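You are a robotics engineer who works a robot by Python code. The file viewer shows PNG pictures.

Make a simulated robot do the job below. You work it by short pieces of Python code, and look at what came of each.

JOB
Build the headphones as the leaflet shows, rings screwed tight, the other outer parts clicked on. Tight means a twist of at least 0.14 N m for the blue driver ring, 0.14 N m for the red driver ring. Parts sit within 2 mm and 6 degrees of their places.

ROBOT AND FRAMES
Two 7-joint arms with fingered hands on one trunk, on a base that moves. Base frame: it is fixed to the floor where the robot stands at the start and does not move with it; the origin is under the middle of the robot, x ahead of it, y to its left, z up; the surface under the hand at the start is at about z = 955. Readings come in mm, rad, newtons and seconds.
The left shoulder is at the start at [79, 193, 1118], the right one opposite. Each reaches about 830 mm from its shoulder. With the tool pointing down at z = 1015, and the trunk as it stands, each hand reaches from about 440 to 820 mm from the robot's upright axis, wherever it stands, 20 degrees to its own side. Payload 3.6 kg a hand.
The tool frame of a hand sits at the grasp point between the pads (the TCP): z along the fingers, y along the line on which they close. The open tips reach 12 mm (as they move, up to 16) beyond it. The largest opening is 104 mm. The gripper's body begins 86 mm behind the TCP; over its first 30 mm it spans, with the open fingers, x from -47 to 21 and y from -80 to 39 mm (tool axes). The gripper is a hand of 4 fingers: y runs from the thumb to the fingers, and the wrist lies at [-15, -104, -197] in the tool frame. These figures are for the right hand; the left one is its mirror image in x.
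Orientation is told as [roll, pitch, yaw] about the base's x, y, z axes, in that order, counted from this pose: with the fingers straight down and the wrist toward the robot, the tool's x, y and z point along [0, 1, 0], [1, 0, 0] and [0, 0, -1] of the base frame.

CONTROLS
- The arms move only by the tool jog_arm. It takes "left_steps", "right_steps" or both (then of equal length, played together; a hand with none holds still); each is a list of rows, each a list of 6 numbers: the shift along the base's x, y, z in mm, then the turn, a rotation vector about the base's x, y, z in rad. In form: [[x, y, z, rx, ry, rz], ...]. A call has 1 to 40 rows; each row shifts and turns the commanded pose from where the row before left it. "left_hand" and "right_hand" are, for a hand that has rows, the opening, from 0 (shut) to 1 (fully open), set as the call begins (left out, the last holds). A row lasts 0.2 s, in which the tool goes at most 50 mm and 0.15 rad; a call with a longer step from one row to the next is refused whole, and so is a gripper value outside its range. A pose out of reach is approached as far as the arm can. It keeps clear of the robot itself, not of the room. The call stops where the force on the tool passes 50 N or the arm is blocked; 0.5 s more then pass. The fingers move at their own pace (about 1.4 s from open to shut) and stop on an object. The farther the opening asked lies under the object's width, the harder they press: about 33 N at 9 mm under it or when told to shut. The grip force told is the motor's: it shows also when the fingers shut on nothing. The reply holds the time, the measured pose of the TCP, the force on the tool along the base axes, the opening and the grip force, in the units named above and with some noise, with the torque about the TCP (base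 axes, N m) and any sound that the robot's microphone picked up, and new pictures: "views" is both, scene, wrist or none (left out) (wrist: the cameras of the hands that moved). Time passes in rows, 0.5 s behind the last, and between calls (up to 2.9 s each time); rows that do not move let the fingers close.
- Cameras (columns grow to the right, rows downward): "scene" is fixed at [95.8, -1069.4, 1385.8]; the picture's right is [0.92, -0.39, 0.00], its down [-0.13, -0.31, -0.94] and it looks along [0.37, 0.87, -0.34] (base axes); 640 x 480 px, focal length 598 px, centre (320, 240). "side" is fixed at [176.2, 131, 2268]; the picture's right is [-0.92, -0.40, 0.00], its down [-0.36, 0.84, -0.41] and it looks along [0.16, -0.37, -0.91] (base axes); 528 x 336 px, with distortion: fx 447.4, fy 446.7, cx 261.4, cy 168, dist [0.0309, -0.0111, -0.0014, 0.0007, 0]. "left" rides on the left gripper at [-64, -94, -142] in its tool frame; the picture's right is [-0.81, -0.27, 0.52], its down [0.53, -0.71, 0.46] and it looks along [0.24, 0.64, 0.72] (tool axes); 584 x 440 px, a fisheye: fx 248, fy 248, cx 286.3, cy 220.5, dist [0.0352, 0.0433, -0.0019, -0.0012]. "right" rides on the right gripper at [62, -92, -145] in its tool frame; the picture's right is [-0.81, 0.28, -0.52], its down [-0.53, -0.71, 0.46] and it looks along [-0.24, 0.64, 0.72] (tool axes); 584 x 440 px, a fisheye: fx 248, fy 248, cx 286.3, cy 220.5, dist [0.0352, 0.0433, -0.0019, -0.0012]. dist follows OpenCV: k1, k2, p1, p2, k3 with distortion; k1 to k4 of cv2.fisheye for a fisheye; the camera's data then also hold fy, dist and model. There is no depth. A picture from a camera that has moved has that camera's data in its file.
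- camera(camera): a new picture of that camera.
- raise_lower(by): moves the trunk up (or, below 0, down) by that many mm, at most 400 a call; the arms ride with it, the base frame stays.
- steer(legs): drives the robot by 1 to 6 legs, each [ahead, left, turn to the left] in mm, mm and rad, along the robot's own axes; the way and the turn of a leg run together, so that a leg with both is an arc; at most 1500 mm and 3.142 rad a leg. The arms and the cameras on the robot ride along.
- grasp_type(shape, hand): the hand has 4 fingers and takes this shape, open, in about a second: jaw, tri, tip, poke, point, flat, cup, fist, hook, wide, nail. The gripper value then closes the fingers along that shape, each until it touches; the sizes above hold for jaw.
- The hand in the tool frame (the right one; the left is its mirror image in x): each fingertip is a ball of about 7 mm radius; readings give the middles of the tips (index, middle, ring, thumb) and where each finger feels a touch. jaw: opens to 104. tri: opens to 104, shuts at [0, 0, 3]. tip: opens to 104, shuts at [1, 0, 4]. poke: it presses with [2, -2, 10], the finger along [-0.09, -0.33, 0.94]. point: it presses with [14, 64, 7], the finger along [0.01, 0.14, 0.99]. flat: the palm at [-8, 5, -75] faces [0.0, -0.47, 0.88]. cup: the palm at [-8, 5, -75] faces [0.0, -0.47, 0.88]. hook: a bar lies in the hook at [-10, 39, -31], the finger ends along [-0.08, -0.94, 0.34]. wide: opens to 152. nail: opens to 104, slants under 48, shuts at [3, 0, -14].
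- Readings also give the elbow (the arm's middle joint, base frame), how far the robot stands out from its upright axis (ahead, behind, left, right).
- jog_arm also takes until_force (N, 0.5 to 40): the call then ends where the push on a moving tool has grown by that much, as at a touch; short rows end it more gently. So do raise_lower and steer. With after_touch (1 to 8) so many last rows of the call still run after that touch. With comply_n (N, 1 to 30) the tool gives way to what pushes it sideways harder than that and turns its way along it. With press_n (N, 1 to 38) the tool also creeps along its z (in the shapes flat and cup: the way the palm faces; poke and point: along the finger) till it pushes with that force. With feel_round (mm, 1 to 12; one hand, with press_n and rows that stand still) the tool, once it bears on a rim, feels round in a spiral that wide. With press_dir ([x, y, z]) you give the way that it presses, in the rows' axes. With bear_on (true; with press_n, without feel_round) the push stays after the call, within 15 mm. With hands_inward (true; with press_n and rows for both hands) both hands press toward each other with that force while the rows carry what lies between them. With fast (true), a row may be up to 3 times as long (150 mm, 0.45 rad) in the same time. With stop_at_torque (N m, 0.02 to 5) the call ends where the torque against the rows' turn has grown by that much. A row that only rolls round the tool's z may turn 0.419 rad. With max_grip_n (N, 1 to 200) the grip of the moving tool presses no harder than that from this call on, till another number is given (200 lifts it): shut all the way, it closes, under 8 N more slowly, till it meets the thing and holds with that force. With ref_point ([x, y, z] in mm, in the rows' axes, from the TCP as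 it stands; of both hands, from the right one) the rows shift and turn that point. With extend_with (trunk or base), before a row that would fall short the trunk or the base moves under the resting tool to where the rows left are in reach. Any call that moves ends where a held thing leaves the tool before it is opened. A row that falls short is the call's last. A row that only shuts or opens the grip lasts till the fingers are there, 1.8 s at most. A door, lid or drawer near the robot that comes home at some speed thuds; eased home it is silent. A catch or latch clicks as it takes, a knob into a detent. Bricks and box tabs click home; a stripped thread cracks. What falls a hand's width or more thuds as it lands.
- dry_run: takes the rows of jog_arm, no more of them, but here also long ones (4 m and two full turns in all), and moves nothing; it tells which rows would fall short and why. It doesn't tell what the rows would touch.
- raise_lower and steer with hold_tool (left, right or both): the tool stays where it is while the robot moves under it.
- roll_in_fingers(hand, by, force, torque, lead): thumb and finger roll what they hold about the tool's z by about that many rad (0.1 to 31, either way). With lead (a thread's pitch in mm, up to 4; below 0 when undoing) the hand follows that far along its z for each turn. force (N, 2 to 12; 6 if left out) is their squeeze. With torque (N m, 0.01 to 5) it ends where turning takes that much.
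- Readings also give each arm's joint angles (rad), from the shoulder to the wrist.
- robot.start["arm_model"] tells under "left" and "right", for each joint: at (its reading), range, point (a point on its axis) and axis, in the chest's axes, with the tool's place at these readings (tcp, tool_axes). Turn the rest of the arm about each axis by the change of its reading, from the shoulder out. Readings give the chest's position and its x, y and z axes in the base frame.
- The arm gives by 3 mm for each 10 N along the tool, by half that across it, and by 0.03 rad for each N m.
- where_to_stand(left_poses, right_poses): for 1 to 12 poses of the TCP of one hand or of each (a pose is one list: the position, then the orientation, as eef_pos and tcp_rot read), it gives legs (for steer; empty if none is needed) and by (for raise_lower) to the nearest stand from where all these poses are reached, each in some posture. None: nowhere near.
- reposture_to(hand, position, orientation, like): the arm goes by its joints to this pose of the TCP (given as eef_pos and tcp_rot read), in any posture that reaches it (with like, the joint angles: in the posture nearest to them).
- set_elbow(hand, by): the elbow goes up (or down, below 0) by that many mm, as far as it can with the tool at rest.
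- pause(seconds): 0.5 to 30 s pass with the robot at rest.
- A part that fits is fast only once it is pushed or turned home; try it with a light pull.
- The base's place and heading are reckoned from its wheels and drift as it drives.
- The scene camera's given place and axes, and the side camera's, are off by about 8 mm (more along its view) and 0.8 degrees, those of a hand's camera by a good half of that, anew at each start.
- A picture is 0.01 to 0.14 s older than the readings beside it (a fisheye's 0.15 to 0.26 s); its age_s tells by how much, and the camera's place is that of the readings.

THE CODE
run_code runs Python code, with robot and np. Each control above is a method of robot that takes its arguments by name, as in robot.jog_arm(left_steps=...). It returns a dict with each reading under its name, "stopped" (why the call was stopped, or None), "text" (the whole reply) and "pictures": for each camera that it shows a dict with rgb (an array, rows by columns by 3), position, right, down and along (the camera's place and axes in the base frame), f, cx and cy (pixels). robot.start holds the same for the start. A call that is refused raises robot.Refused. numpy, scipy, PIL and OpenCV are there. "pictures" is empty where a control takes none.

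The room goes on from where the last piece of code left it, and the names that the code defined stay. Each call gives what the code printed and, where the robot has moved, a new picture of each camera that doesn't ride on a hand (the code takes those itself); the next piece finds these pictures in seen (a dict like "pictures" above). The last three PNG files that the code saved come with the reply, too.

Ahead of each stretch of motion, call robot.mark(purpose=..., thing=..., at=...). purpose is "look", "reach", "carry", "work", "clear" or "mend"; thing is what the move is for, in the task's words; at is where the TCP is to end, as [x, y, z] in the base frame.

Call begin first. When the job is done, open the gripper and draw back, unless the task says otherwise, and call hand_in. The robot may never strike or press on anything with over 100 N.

Request:
begin()

```text
The code runs in /workdir/runs/start0.
clock: 0.0
left_eef_pos: [474.6, -9.1, 1213.9]
left_tcp_rot: [0.0, 0.0, 0.0]
left_wrist_force: [-0.2, 0.1, 0.2]
left_moment: [0.04, 0.02, 0.0]
left_width: 103.5
left_gripper_force: 0.0
left_shape: jaw
left_fingertips: [[-5.8, 57.9, 3.5], [11.2, 59.8, 4.2], [27.7, 59.5, -0.3], [0.2, -58.7, 2.2]]
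left_joint angles: [2.536, 0.264, -1.073, 1.635, 1.354, -2.011, 1.267]
left_elbow: [354.1, 250.2, 1256.5]
right_eef_pos: [339.1, -443.5, 1198.1]
right_tcp_rot: [-0.002, 0.001, 0.001]
right_wrist_force: [0.1, -0.3, 0.3]
right_moment: [0.02, -0.01, 0.03]
right_width: 103.8
right_gripper_force: 0.0
right_shape: jaw
right_fingertips: [[5.5, 57.7, 3.3], [-11.0, 58.4, 4.0], [-27.8, 58.6, -0.6], [0.5, -59.7, 1.5]]
right_joint angles: [0.51, 1.583, 1.098, 1.822, 1.688, -1.963, 0.284]
right_elbow: [93.7, -506.7, 1149.8]
trunk travel left (down, up): [-350.0, 186.0]
robot x, y, heading: [1.5, -0.9, 0.002]
stands out: [550.0, 273.0, 319.0, 569.0]
chest position: [62.2, 1.0, 1128.2]
chest axes: [[0.8515, 0.0, -0.5243], [0.0, 1.0, 0.0], [0.5243, 0.0, 0.8515]]
at 0 s; pictures: scene, side
```

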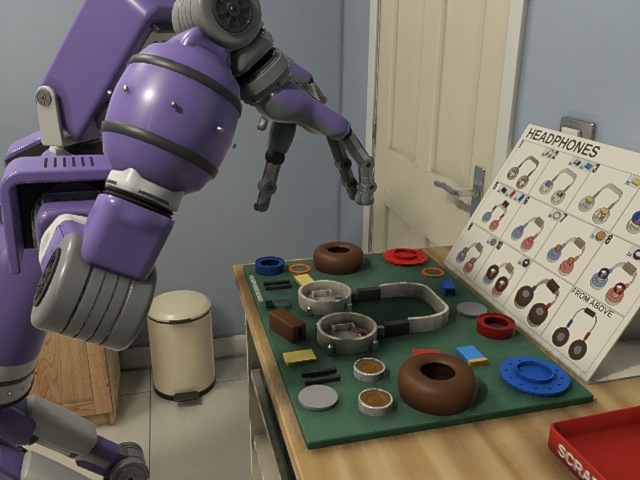

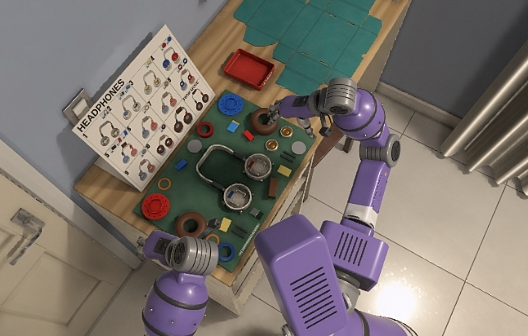

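```python
from PIL import Image
import cv2, os, json
print(os.getcwd())
print(robot.start.keys())
P={}
for c in ['scene','side','left','right']:
    r=robot.camera(camera=c)
    p=r['pictures'][c]
    P[c]=p
    print(c,{k:(v if k!='rgb' else v.shape) for k,v in p.items()})
    Image.fromarray(p['rgb']).save(f'{c}0.png')
for c in ['scene','left','right']:
    im=Image.fromarray(P[c]['rgb']); im.resize((im.width*2,im.height*2),Image.LANCZOS).save(f'{c}0x.png')
print(robot.start['arm_model'])
```

```text
/workdir/runs/start0
dict_keys(['stopped', 'text', 'clock', 'left_eef_pos', 'left_tcp_rot', 'left_wrist_force', 'left_moment', 'left_width', 'left_gripper_force', 'left_shape', 'left_fingertips', 'left_joint angles', 'left_elbow', 'right_eef_pos', 'right_tcp_rot', 'right_wrist_force', 'right_moment', 'right_width', 'right_gripper_force', 'right_shape', 'right_fingertips', 'right_joint angles', 'right_elbow', 'trunk travel left (down, up)', 'robot x, y, heading', 'stands out', 'chest position', 'chest axes', 'pictures', 'arm_model'])
scene {'position': array([   95.8, -1069.4,  1385.8]), 'right': array([ 0.9217, -0.3879,  0.    ]), 'down': array([-0.1302, -0.3094, -0.942 ]), 'along': array([ 0.3654,  0.8682, -0.3357]), 'f': 598.0, 'cx': 320.0, 'cy': 240.0, 'age_s': 0.034, 'rgb': (480, 640, 3)}
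side {'position': array([ 176.2,  131. , 2268. ]), 'right': array([-0.9175, -0.3978,  0.    ]), 'down': array([-0.3636,  0.8385, -0.4058]), 'along': array([ 0.1615, -0.3723, -0.914 ]), 'f': 447.4, 'cx': 261.4, 'cy': 168.0, 'fy': 446.7, 'dist': array([ 0.0309, -0.0111, -0.0014,  0.0007,  0.    ]), 'model': 'radial', 'age_s': 0.048, 'rgb': (336, 528, 3)}
left {'position': array([ 379.8,  -72.5, 1355. ]), 'right': array([-0.2742, -0.811 , -0.5169]), 'down': array([-0.7137,  0.5318, -0.4559]), 'along': array([ 0.6446,  0.2439, -0.7246]), 'f': 248.0, 'cx': 286.3, 'cy': 220.5, 'fy': 248.0, 'dist': array([ 0.0352,  0.0433, -0.0019, -0.0012]), 'model': 'fisheye', 'age_s': 0.195, 'rgb': (440, 584, 3)}
right {'position': array([ 246.4, -382.7, 1341.7]), 'right': array([ 0.2744, -0.81  ,  0.5183]), 'down': array([-0.7133, -0.5329, -0.4552]), 'along': array([ 0.6449, -0.2448, -0.724 ]), 'f': 248.0, 'cx': 286.3, 'cy': 220.5, 'fy': 248.0, 'dist': array([ 0.0352,  0.0433, -0.0019, -0.0012]), 'model': 'fisheye', 'age_s': 0.24, 'rgb': (440, 584, 3)}
{'left': {'at': [2.53649, 0.26354, -1.07355, 1.63555, 1.35385, -2.0101, 1.26711], 'range': [[-1.15192, 2.96706], [-0.40143, 2.56563], [-2.56563, 2.56563], [0.03491, 2.51327], [-2.86234, 2.86234], [-2.00713, 2.00713], [-3.00197, 3.00197]], 'point': [[20.0, 124.6, 0.0], [20.0, 192.6, 0.0], [71.4, 217.0, 74.3], [183.7, 249.1, 261.1], [171.8, 175.5, 322.7], [113.6, 6.4, 402.4], [164.8, 6.4, 382.4]], 'axis': [[0.0, -1.0, 0.0], [-0.8224, 0.0, 0.5689], [-0.5492, -0.2605, -0.7941], [0.7935, -0.4606, -0.3978], [0.2971, 0.8636, -0.4073], [-0.3479, -0.2994, -0.8885], [-0.9312, -0.0001, 0.3646]], 'slides': [False, False, False, False, False, False, False], 'tcp': [306.0, -8.6, 289.2], 'tool_axes': [[-0.0002, 1.0, -0.0002], [0.8516, 0.0003, 0.5242], [0.5242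, -0.0001, -0.8516]]}, 'right': {'at': [0.50964, 1.58319, 1.09781, 1.82143, 1.68843, -1.96419, 0.28362], 'range': [[-1.15192, 2.96706], [-0.40143, 2.56563], [-2.56563, 2.56563], [0.03491, 2.51327], [-2.86234, 2.86234], [-2.00713, 2.00713], [-3.00197, 3.00197]], 'point': [[20.0, -124.6, 0.0], [20.0, -192.6, 0.0], [19.4, -286.2, 1.0], [17.0, -504.3, 32.5], [13.5, -508.6, 129.0], [6.8, -457.9, 318.1], [58.0, -457.9, 298.0]], 'axis': [[0.0, -1.0, 0.0], [-0.8729, 0.0, -0.4879], [-0.0061, -0.9999, 0.0109], [-0.9993, 0.0057, -0.0368], [-0.034, 0.2587, 0.9654], [0.1024, -0.9599, 0.2608], [0.9313, 0.0004, -0.3644]], 'slides': [False, False, False, False, False, False, False], 'tcp': [199.2, -442.9, 204.9], 'tool_axes': [[-0.0005, 1.0, -0.0002], [0.8514, 0.0005, 0.5245], [0.5245, 0.0001, -0.8514]]}}
at 0 s; pictures: scene0x.png, left0x.png, right0x.png
```

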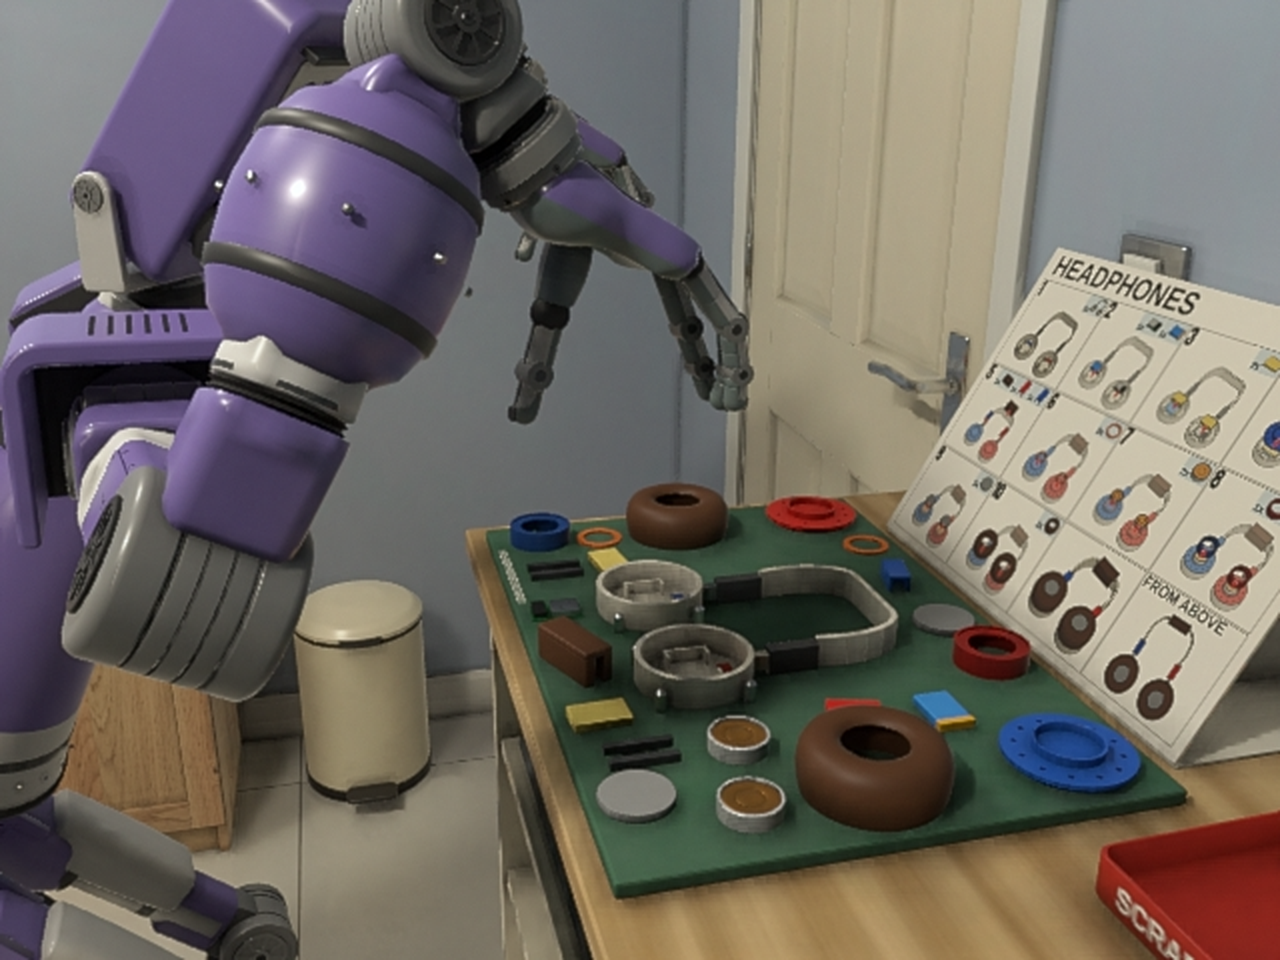

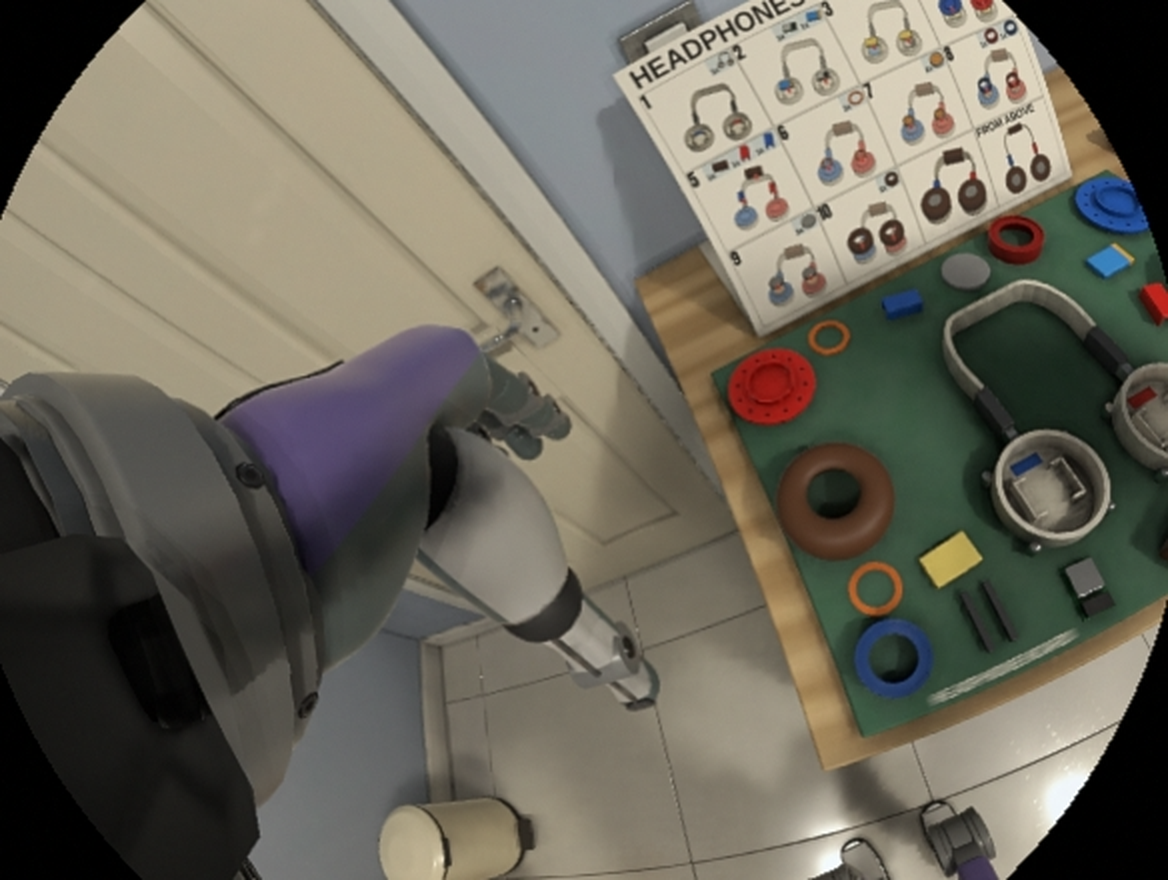

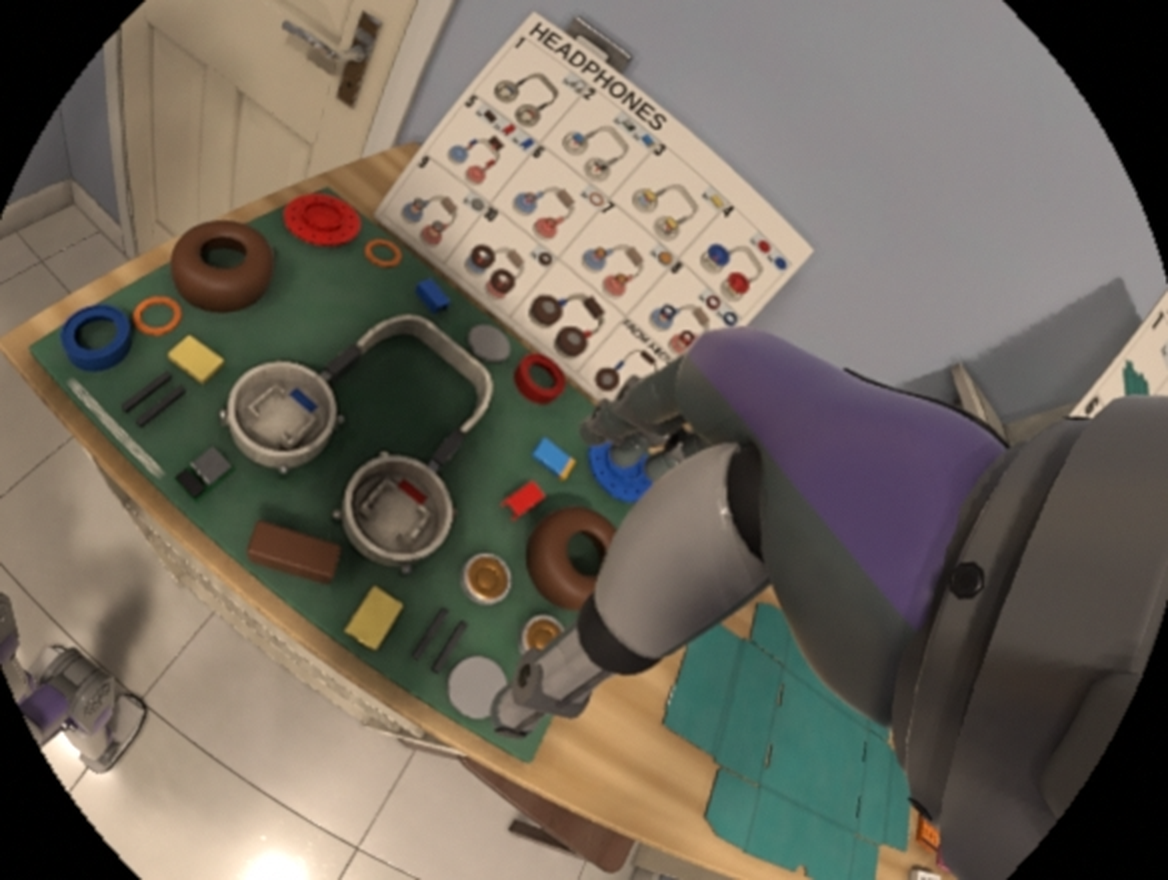

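```python
def grab(c,n=8):
    acc=None
    for i in range(n):
        p=robot.camera(camera=c)['pictures'][c]
        acc=p['rgb'].astype(np.float32) if acc is None else acc+p['rgb']
    p=dict(p); p['rgb']=acc/n
    return p
def proj(p,X):
    X=np.asarray(X,float); d=X-p['position']
    x=d@p['right']; y=d@p['down']; z=d@p['along']
    f=p['f']; fy=p.get('fy',f); m=p.get('model')
    if m=='fisheye':
        r=np.hypot(x,y); th=np.arctan2(r,z); k=p['dist']
        td=th*(1+k[0]*th**2+k[1]*th**4+k[2]*th**6+k[3]*th**8)
        s=td/np.maximum(r,1e-9); u=x*s; v=y*s
    else:
        u=x/z; v=y/z
        if m=='radial':
            k1,k2,p1,p2,k3=p['dist']; r2=u*u+v*v; g=1+k1*r2+k2*r2**2+k3*r2**3
            u,v=u*g+2*p1*u*v+p2*(r2+2*u*u), v*g+p1*(r2+2*v*v)+2*p2*u*v
    return np.stack([p['cx']+f*u,p['cy']+fy*v],-1)
def ray(p,uv):
    uv=np.asarray(uv,float); f=p['f']; fy=p.get('fy',f); m=p.get('model')
    u=(uv[...,0]-p['cx'])/f; v=(uv[...,1]-p['cy'])/fy
    if m=='fisheye':
        td=np.hypot(u,v); th=td.copy(); k=p['dist']
        for i in range(30):
            g=th*(1+k[0]*th**2+k[1]*th**4+k[2]*th**6+k[3]*th**8)-td
            dg=1+3*k[0]*th**2+5*k[1]*th**4+7*k[2]*th**6+9*k[3]*th**8
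            th=th-g/dg
        s=np.sin(th)/np.maximum(td,1e-9); x=u*s;y=v*s;z=np.cos(th)
    else:
        x,y=u,v
        if m=='radial':
            k1,k2,p1,p2,k3=p['dist']
            for i in range(20):
                r2=x*x+y*y; g=1+k1*r2+k2*r2**2+k3*r2**3
                x,y=(u-2*p1*x*y-p2*(r2+2*x*x))/g,(v-p1*(r2+2*y*y)-2*p2*x*y)/g
        z=np.ones_like(x)
    d=x[...,None]*p['right']+y[...,None]*p['down']+z[...,None]*p['along']
    return d/np.linalg.norm(d,axis=-1,keepdims=True)
def onz(p,uv,z):
    d=ray(p,uv); t=(z-p['position'][2])/d[...,2]
    return p['position']+d*t[...,None]
def tri(obs):
    A=np.zeros((3,3));b=np.zeros(3)
    for p,uv in obs:
        d=ray(p,uv); M=np.eye(3)-np.outer(d,d); A+=M; b+=M@p['position']
    X=np.linalg.solve(A,b)
    return X,[np.round(proj(p,X)-uv,1) for p,uv in obs]
def warp(p,O,U,V,w,h):
    jj,ii=np.meshgrid(np.arange(w),np.arange(h))
    X=np.asarray(O,float)+jj[...,None]*np.asarray(U,float)+ii[...,None]*np.asarray(V,float)
    uv=proj(p,X).astype(np.float32)
    return cv2.remap(p['rgb'].astype(np.float32),uv[...,0],uv[...,1],cv2.INTER_CUBIC)
def save(a,name):
    Image.fromarray(np.clip(a,0,255).astype(np.uint8)).save(name)
def crop(p,x0,y0,x1,y1,s,name=None):
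    a=p['rgb'][y0:y1,x0:x1].astype(np.float32)
    a=cv2.resize(a,None,fx=s,fy=s,interpolation=cv2.INTER_CUBIC)
    if name: save(a,name)
    return a
P0={c:grab(c,10) for c in ['scene','side','left','right']}
crop(P0['scene'],440,110,640,390,5,'a.png')
crop(P0['left'],300,0,550,180,6,'b.png')
crop(P0['right'],180,0,415,210,6,'c.png')
```

```text
at 0 s; pictures: a.png, b.png, c.png
```

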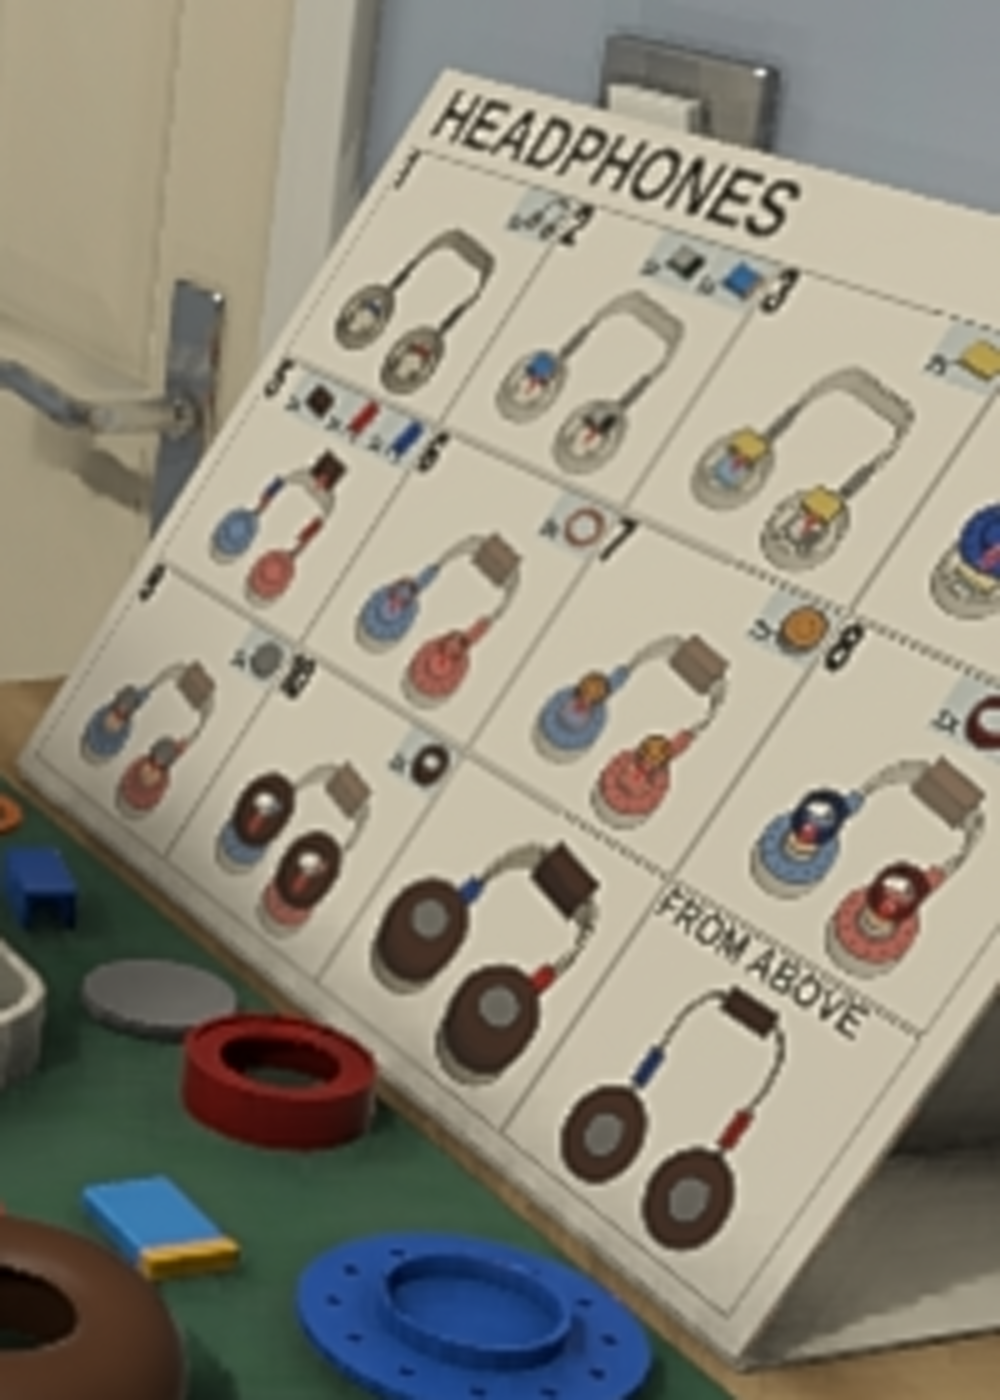

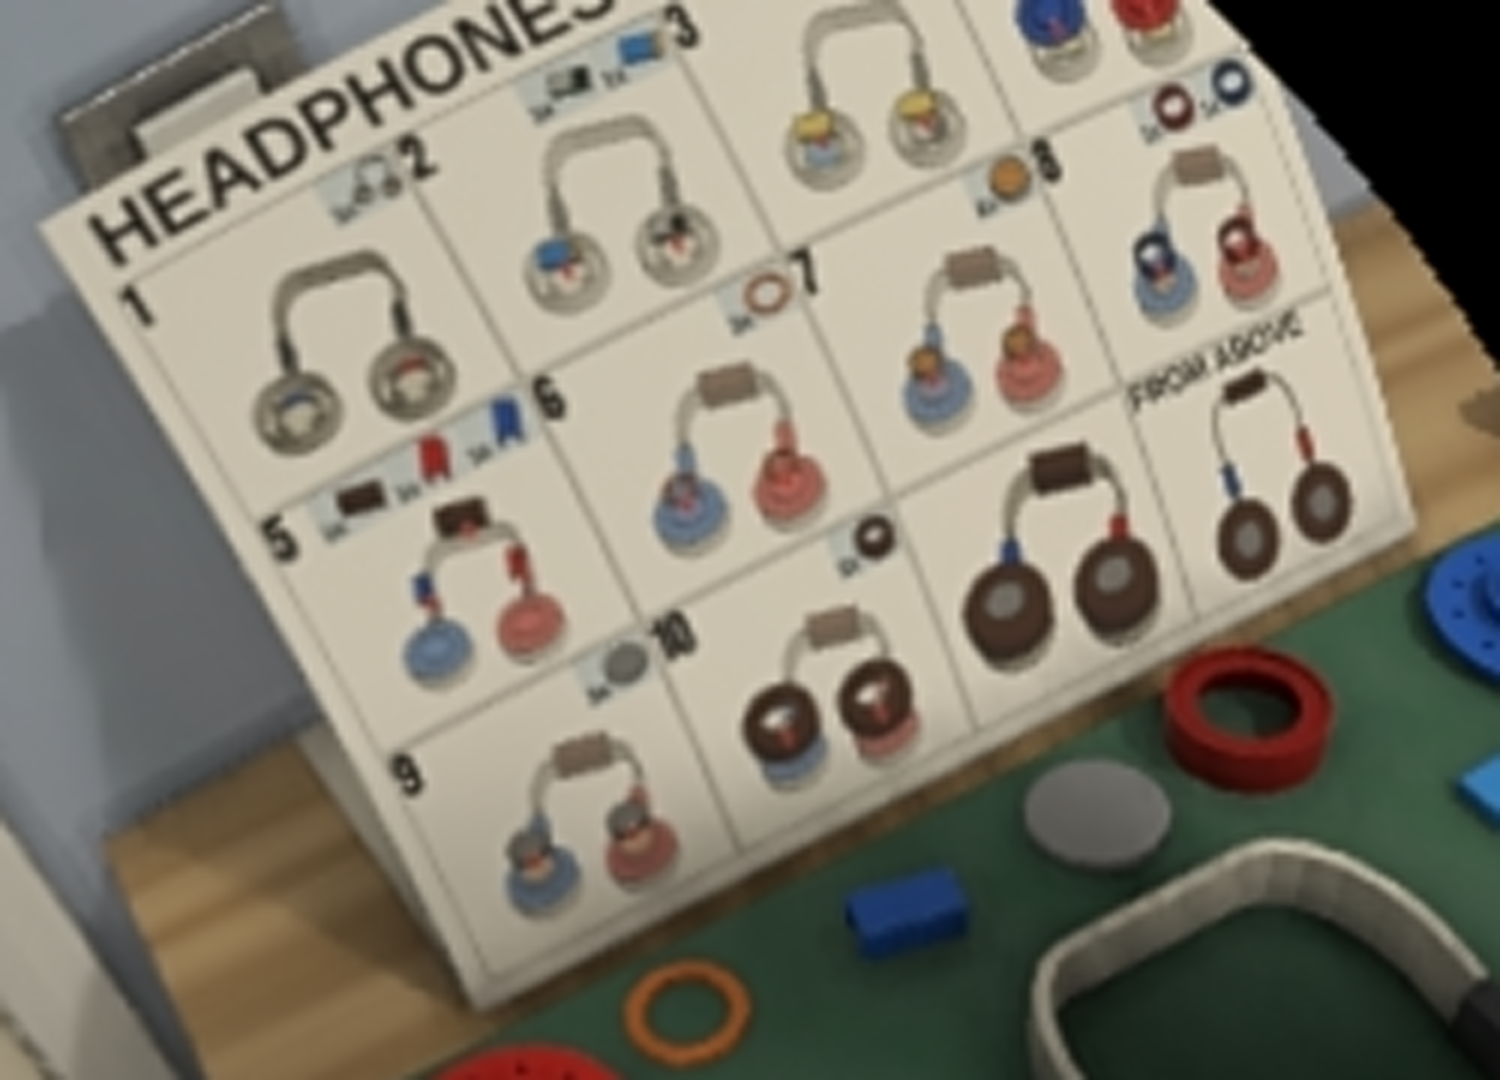

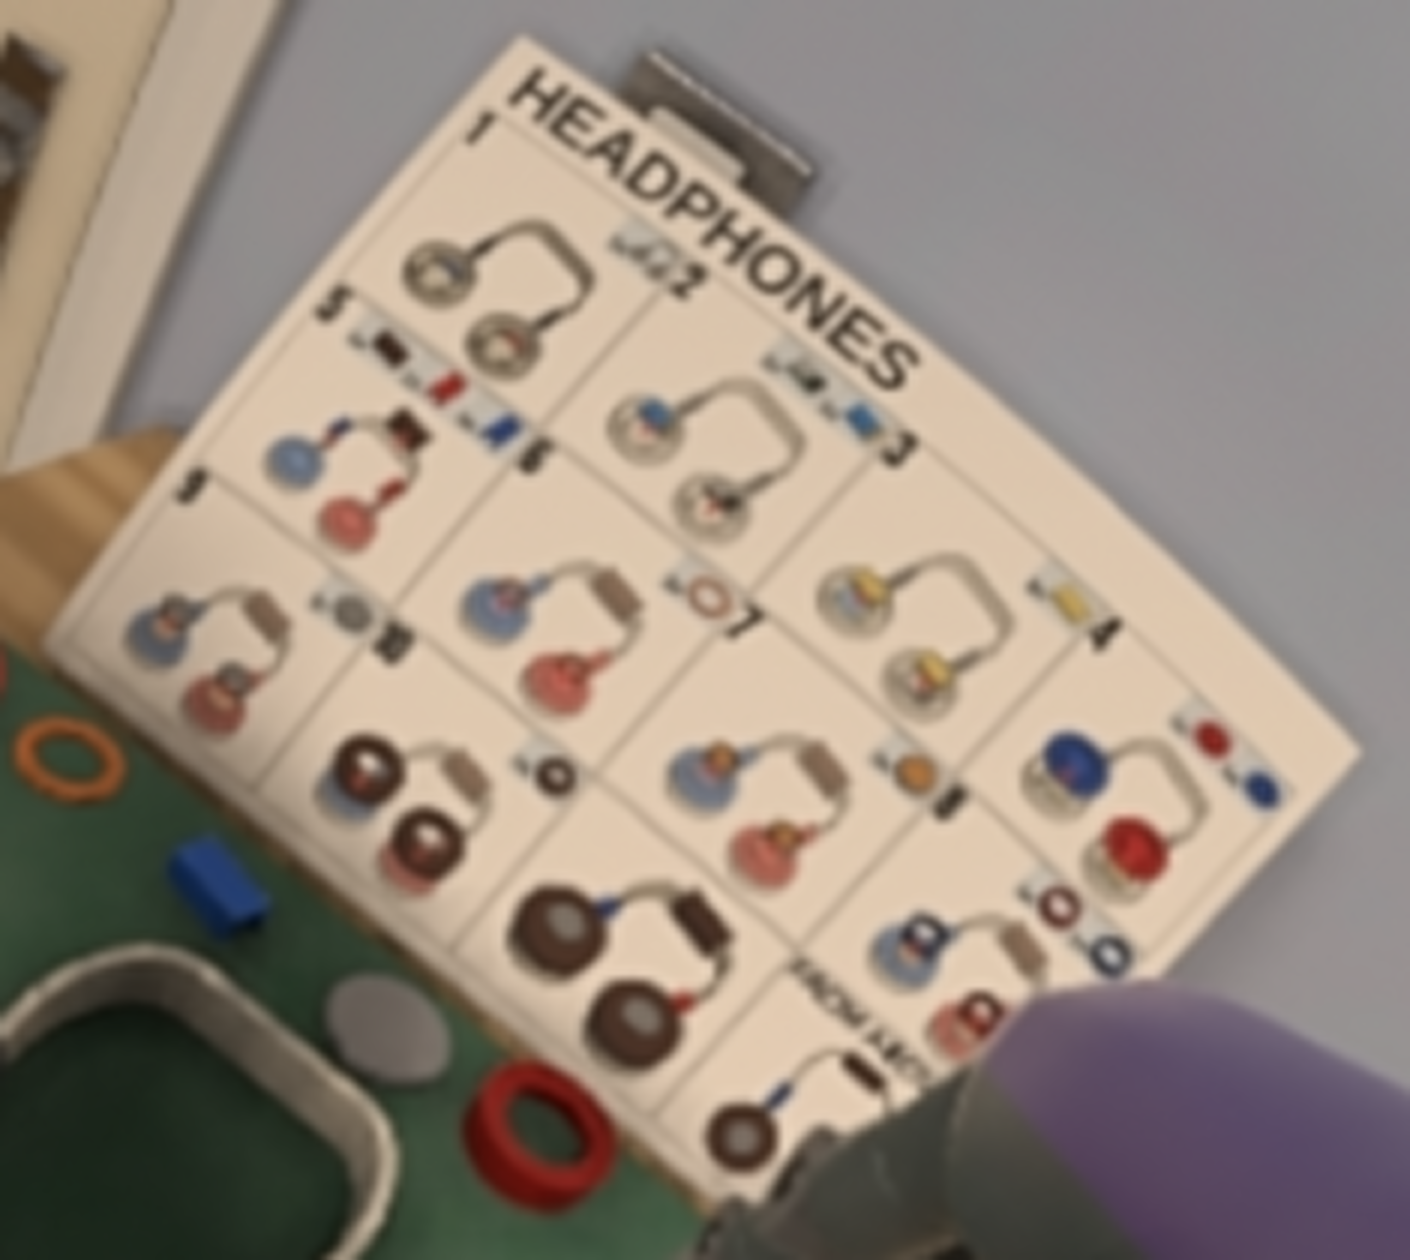

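```python
crop(P0['scene'],230,225,440,450,6,'a.png')
crop(P0['scene'],380,225,610,450,6,'b.png')
crop(P0['side'],120,70,330,290,6,'c.png')
```

```text
at 0 s; pictures: a.png, b.png, c.png
```

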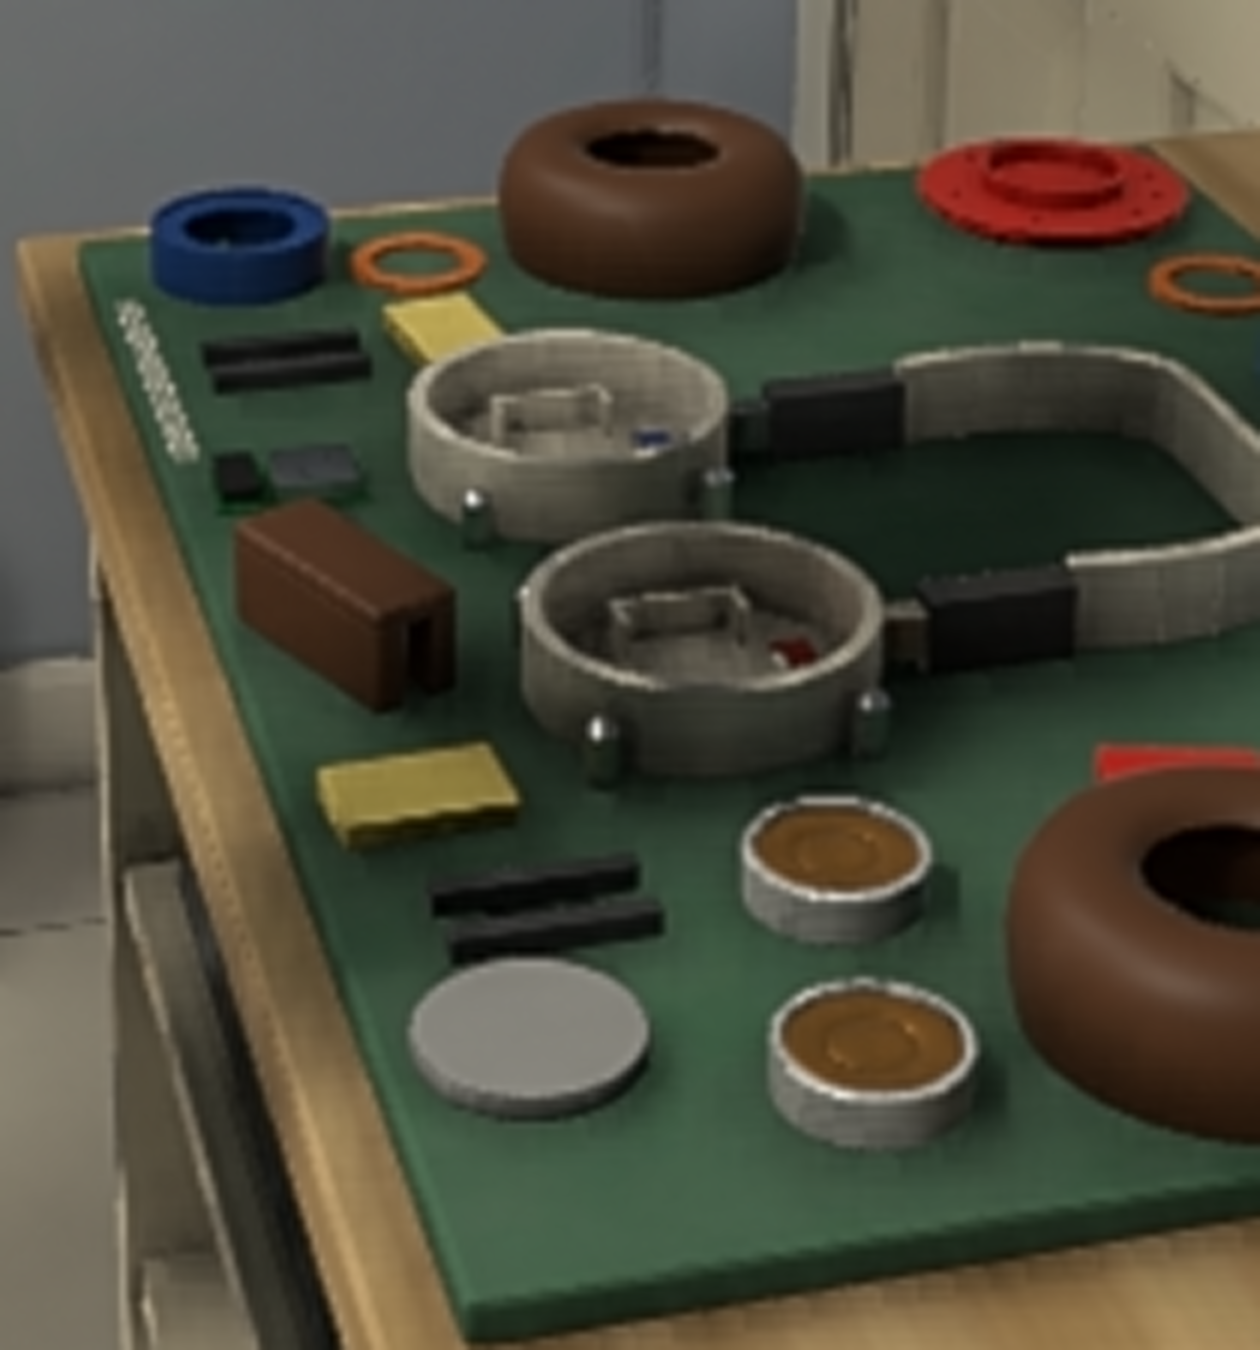

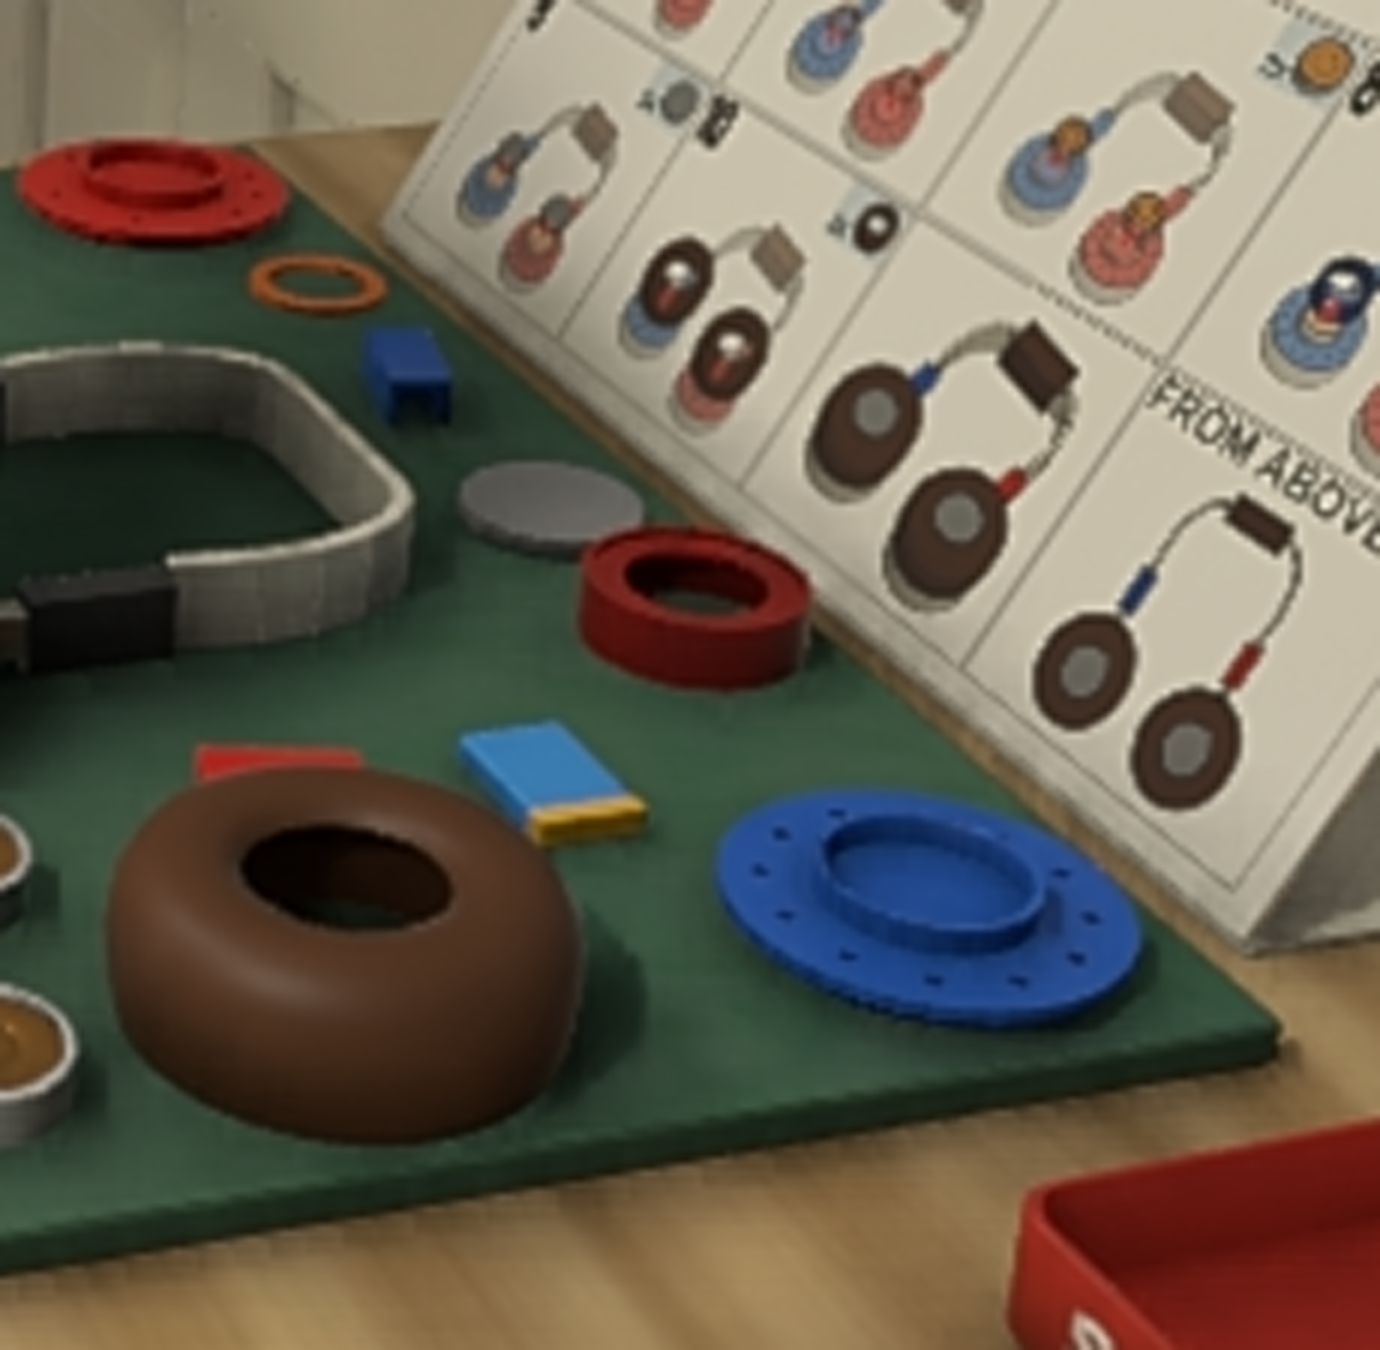

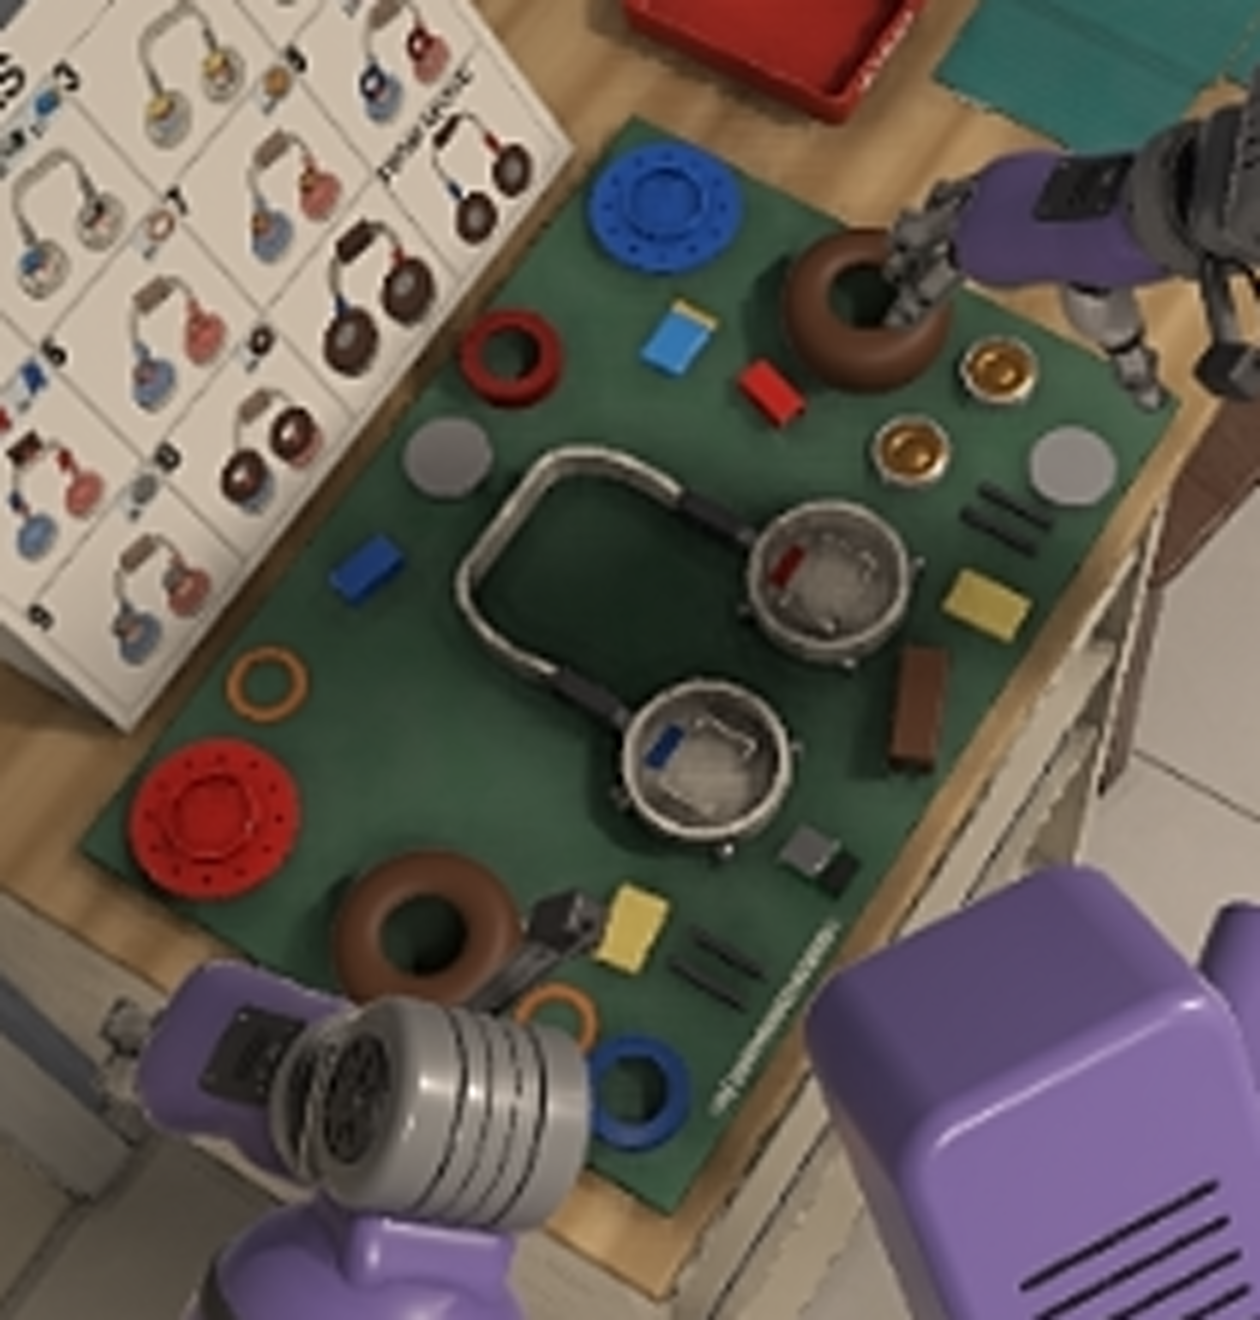

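```python
crop(P0['left'],350,80,584,380,5,'a.png')
crop(P0['right'],10,85,200,270,7,'b.png')
crop(P0['right'],110,160,340,385,6,'c.png')
```

```text
at 0 s; pictures: a.png, b.png, c.png
```

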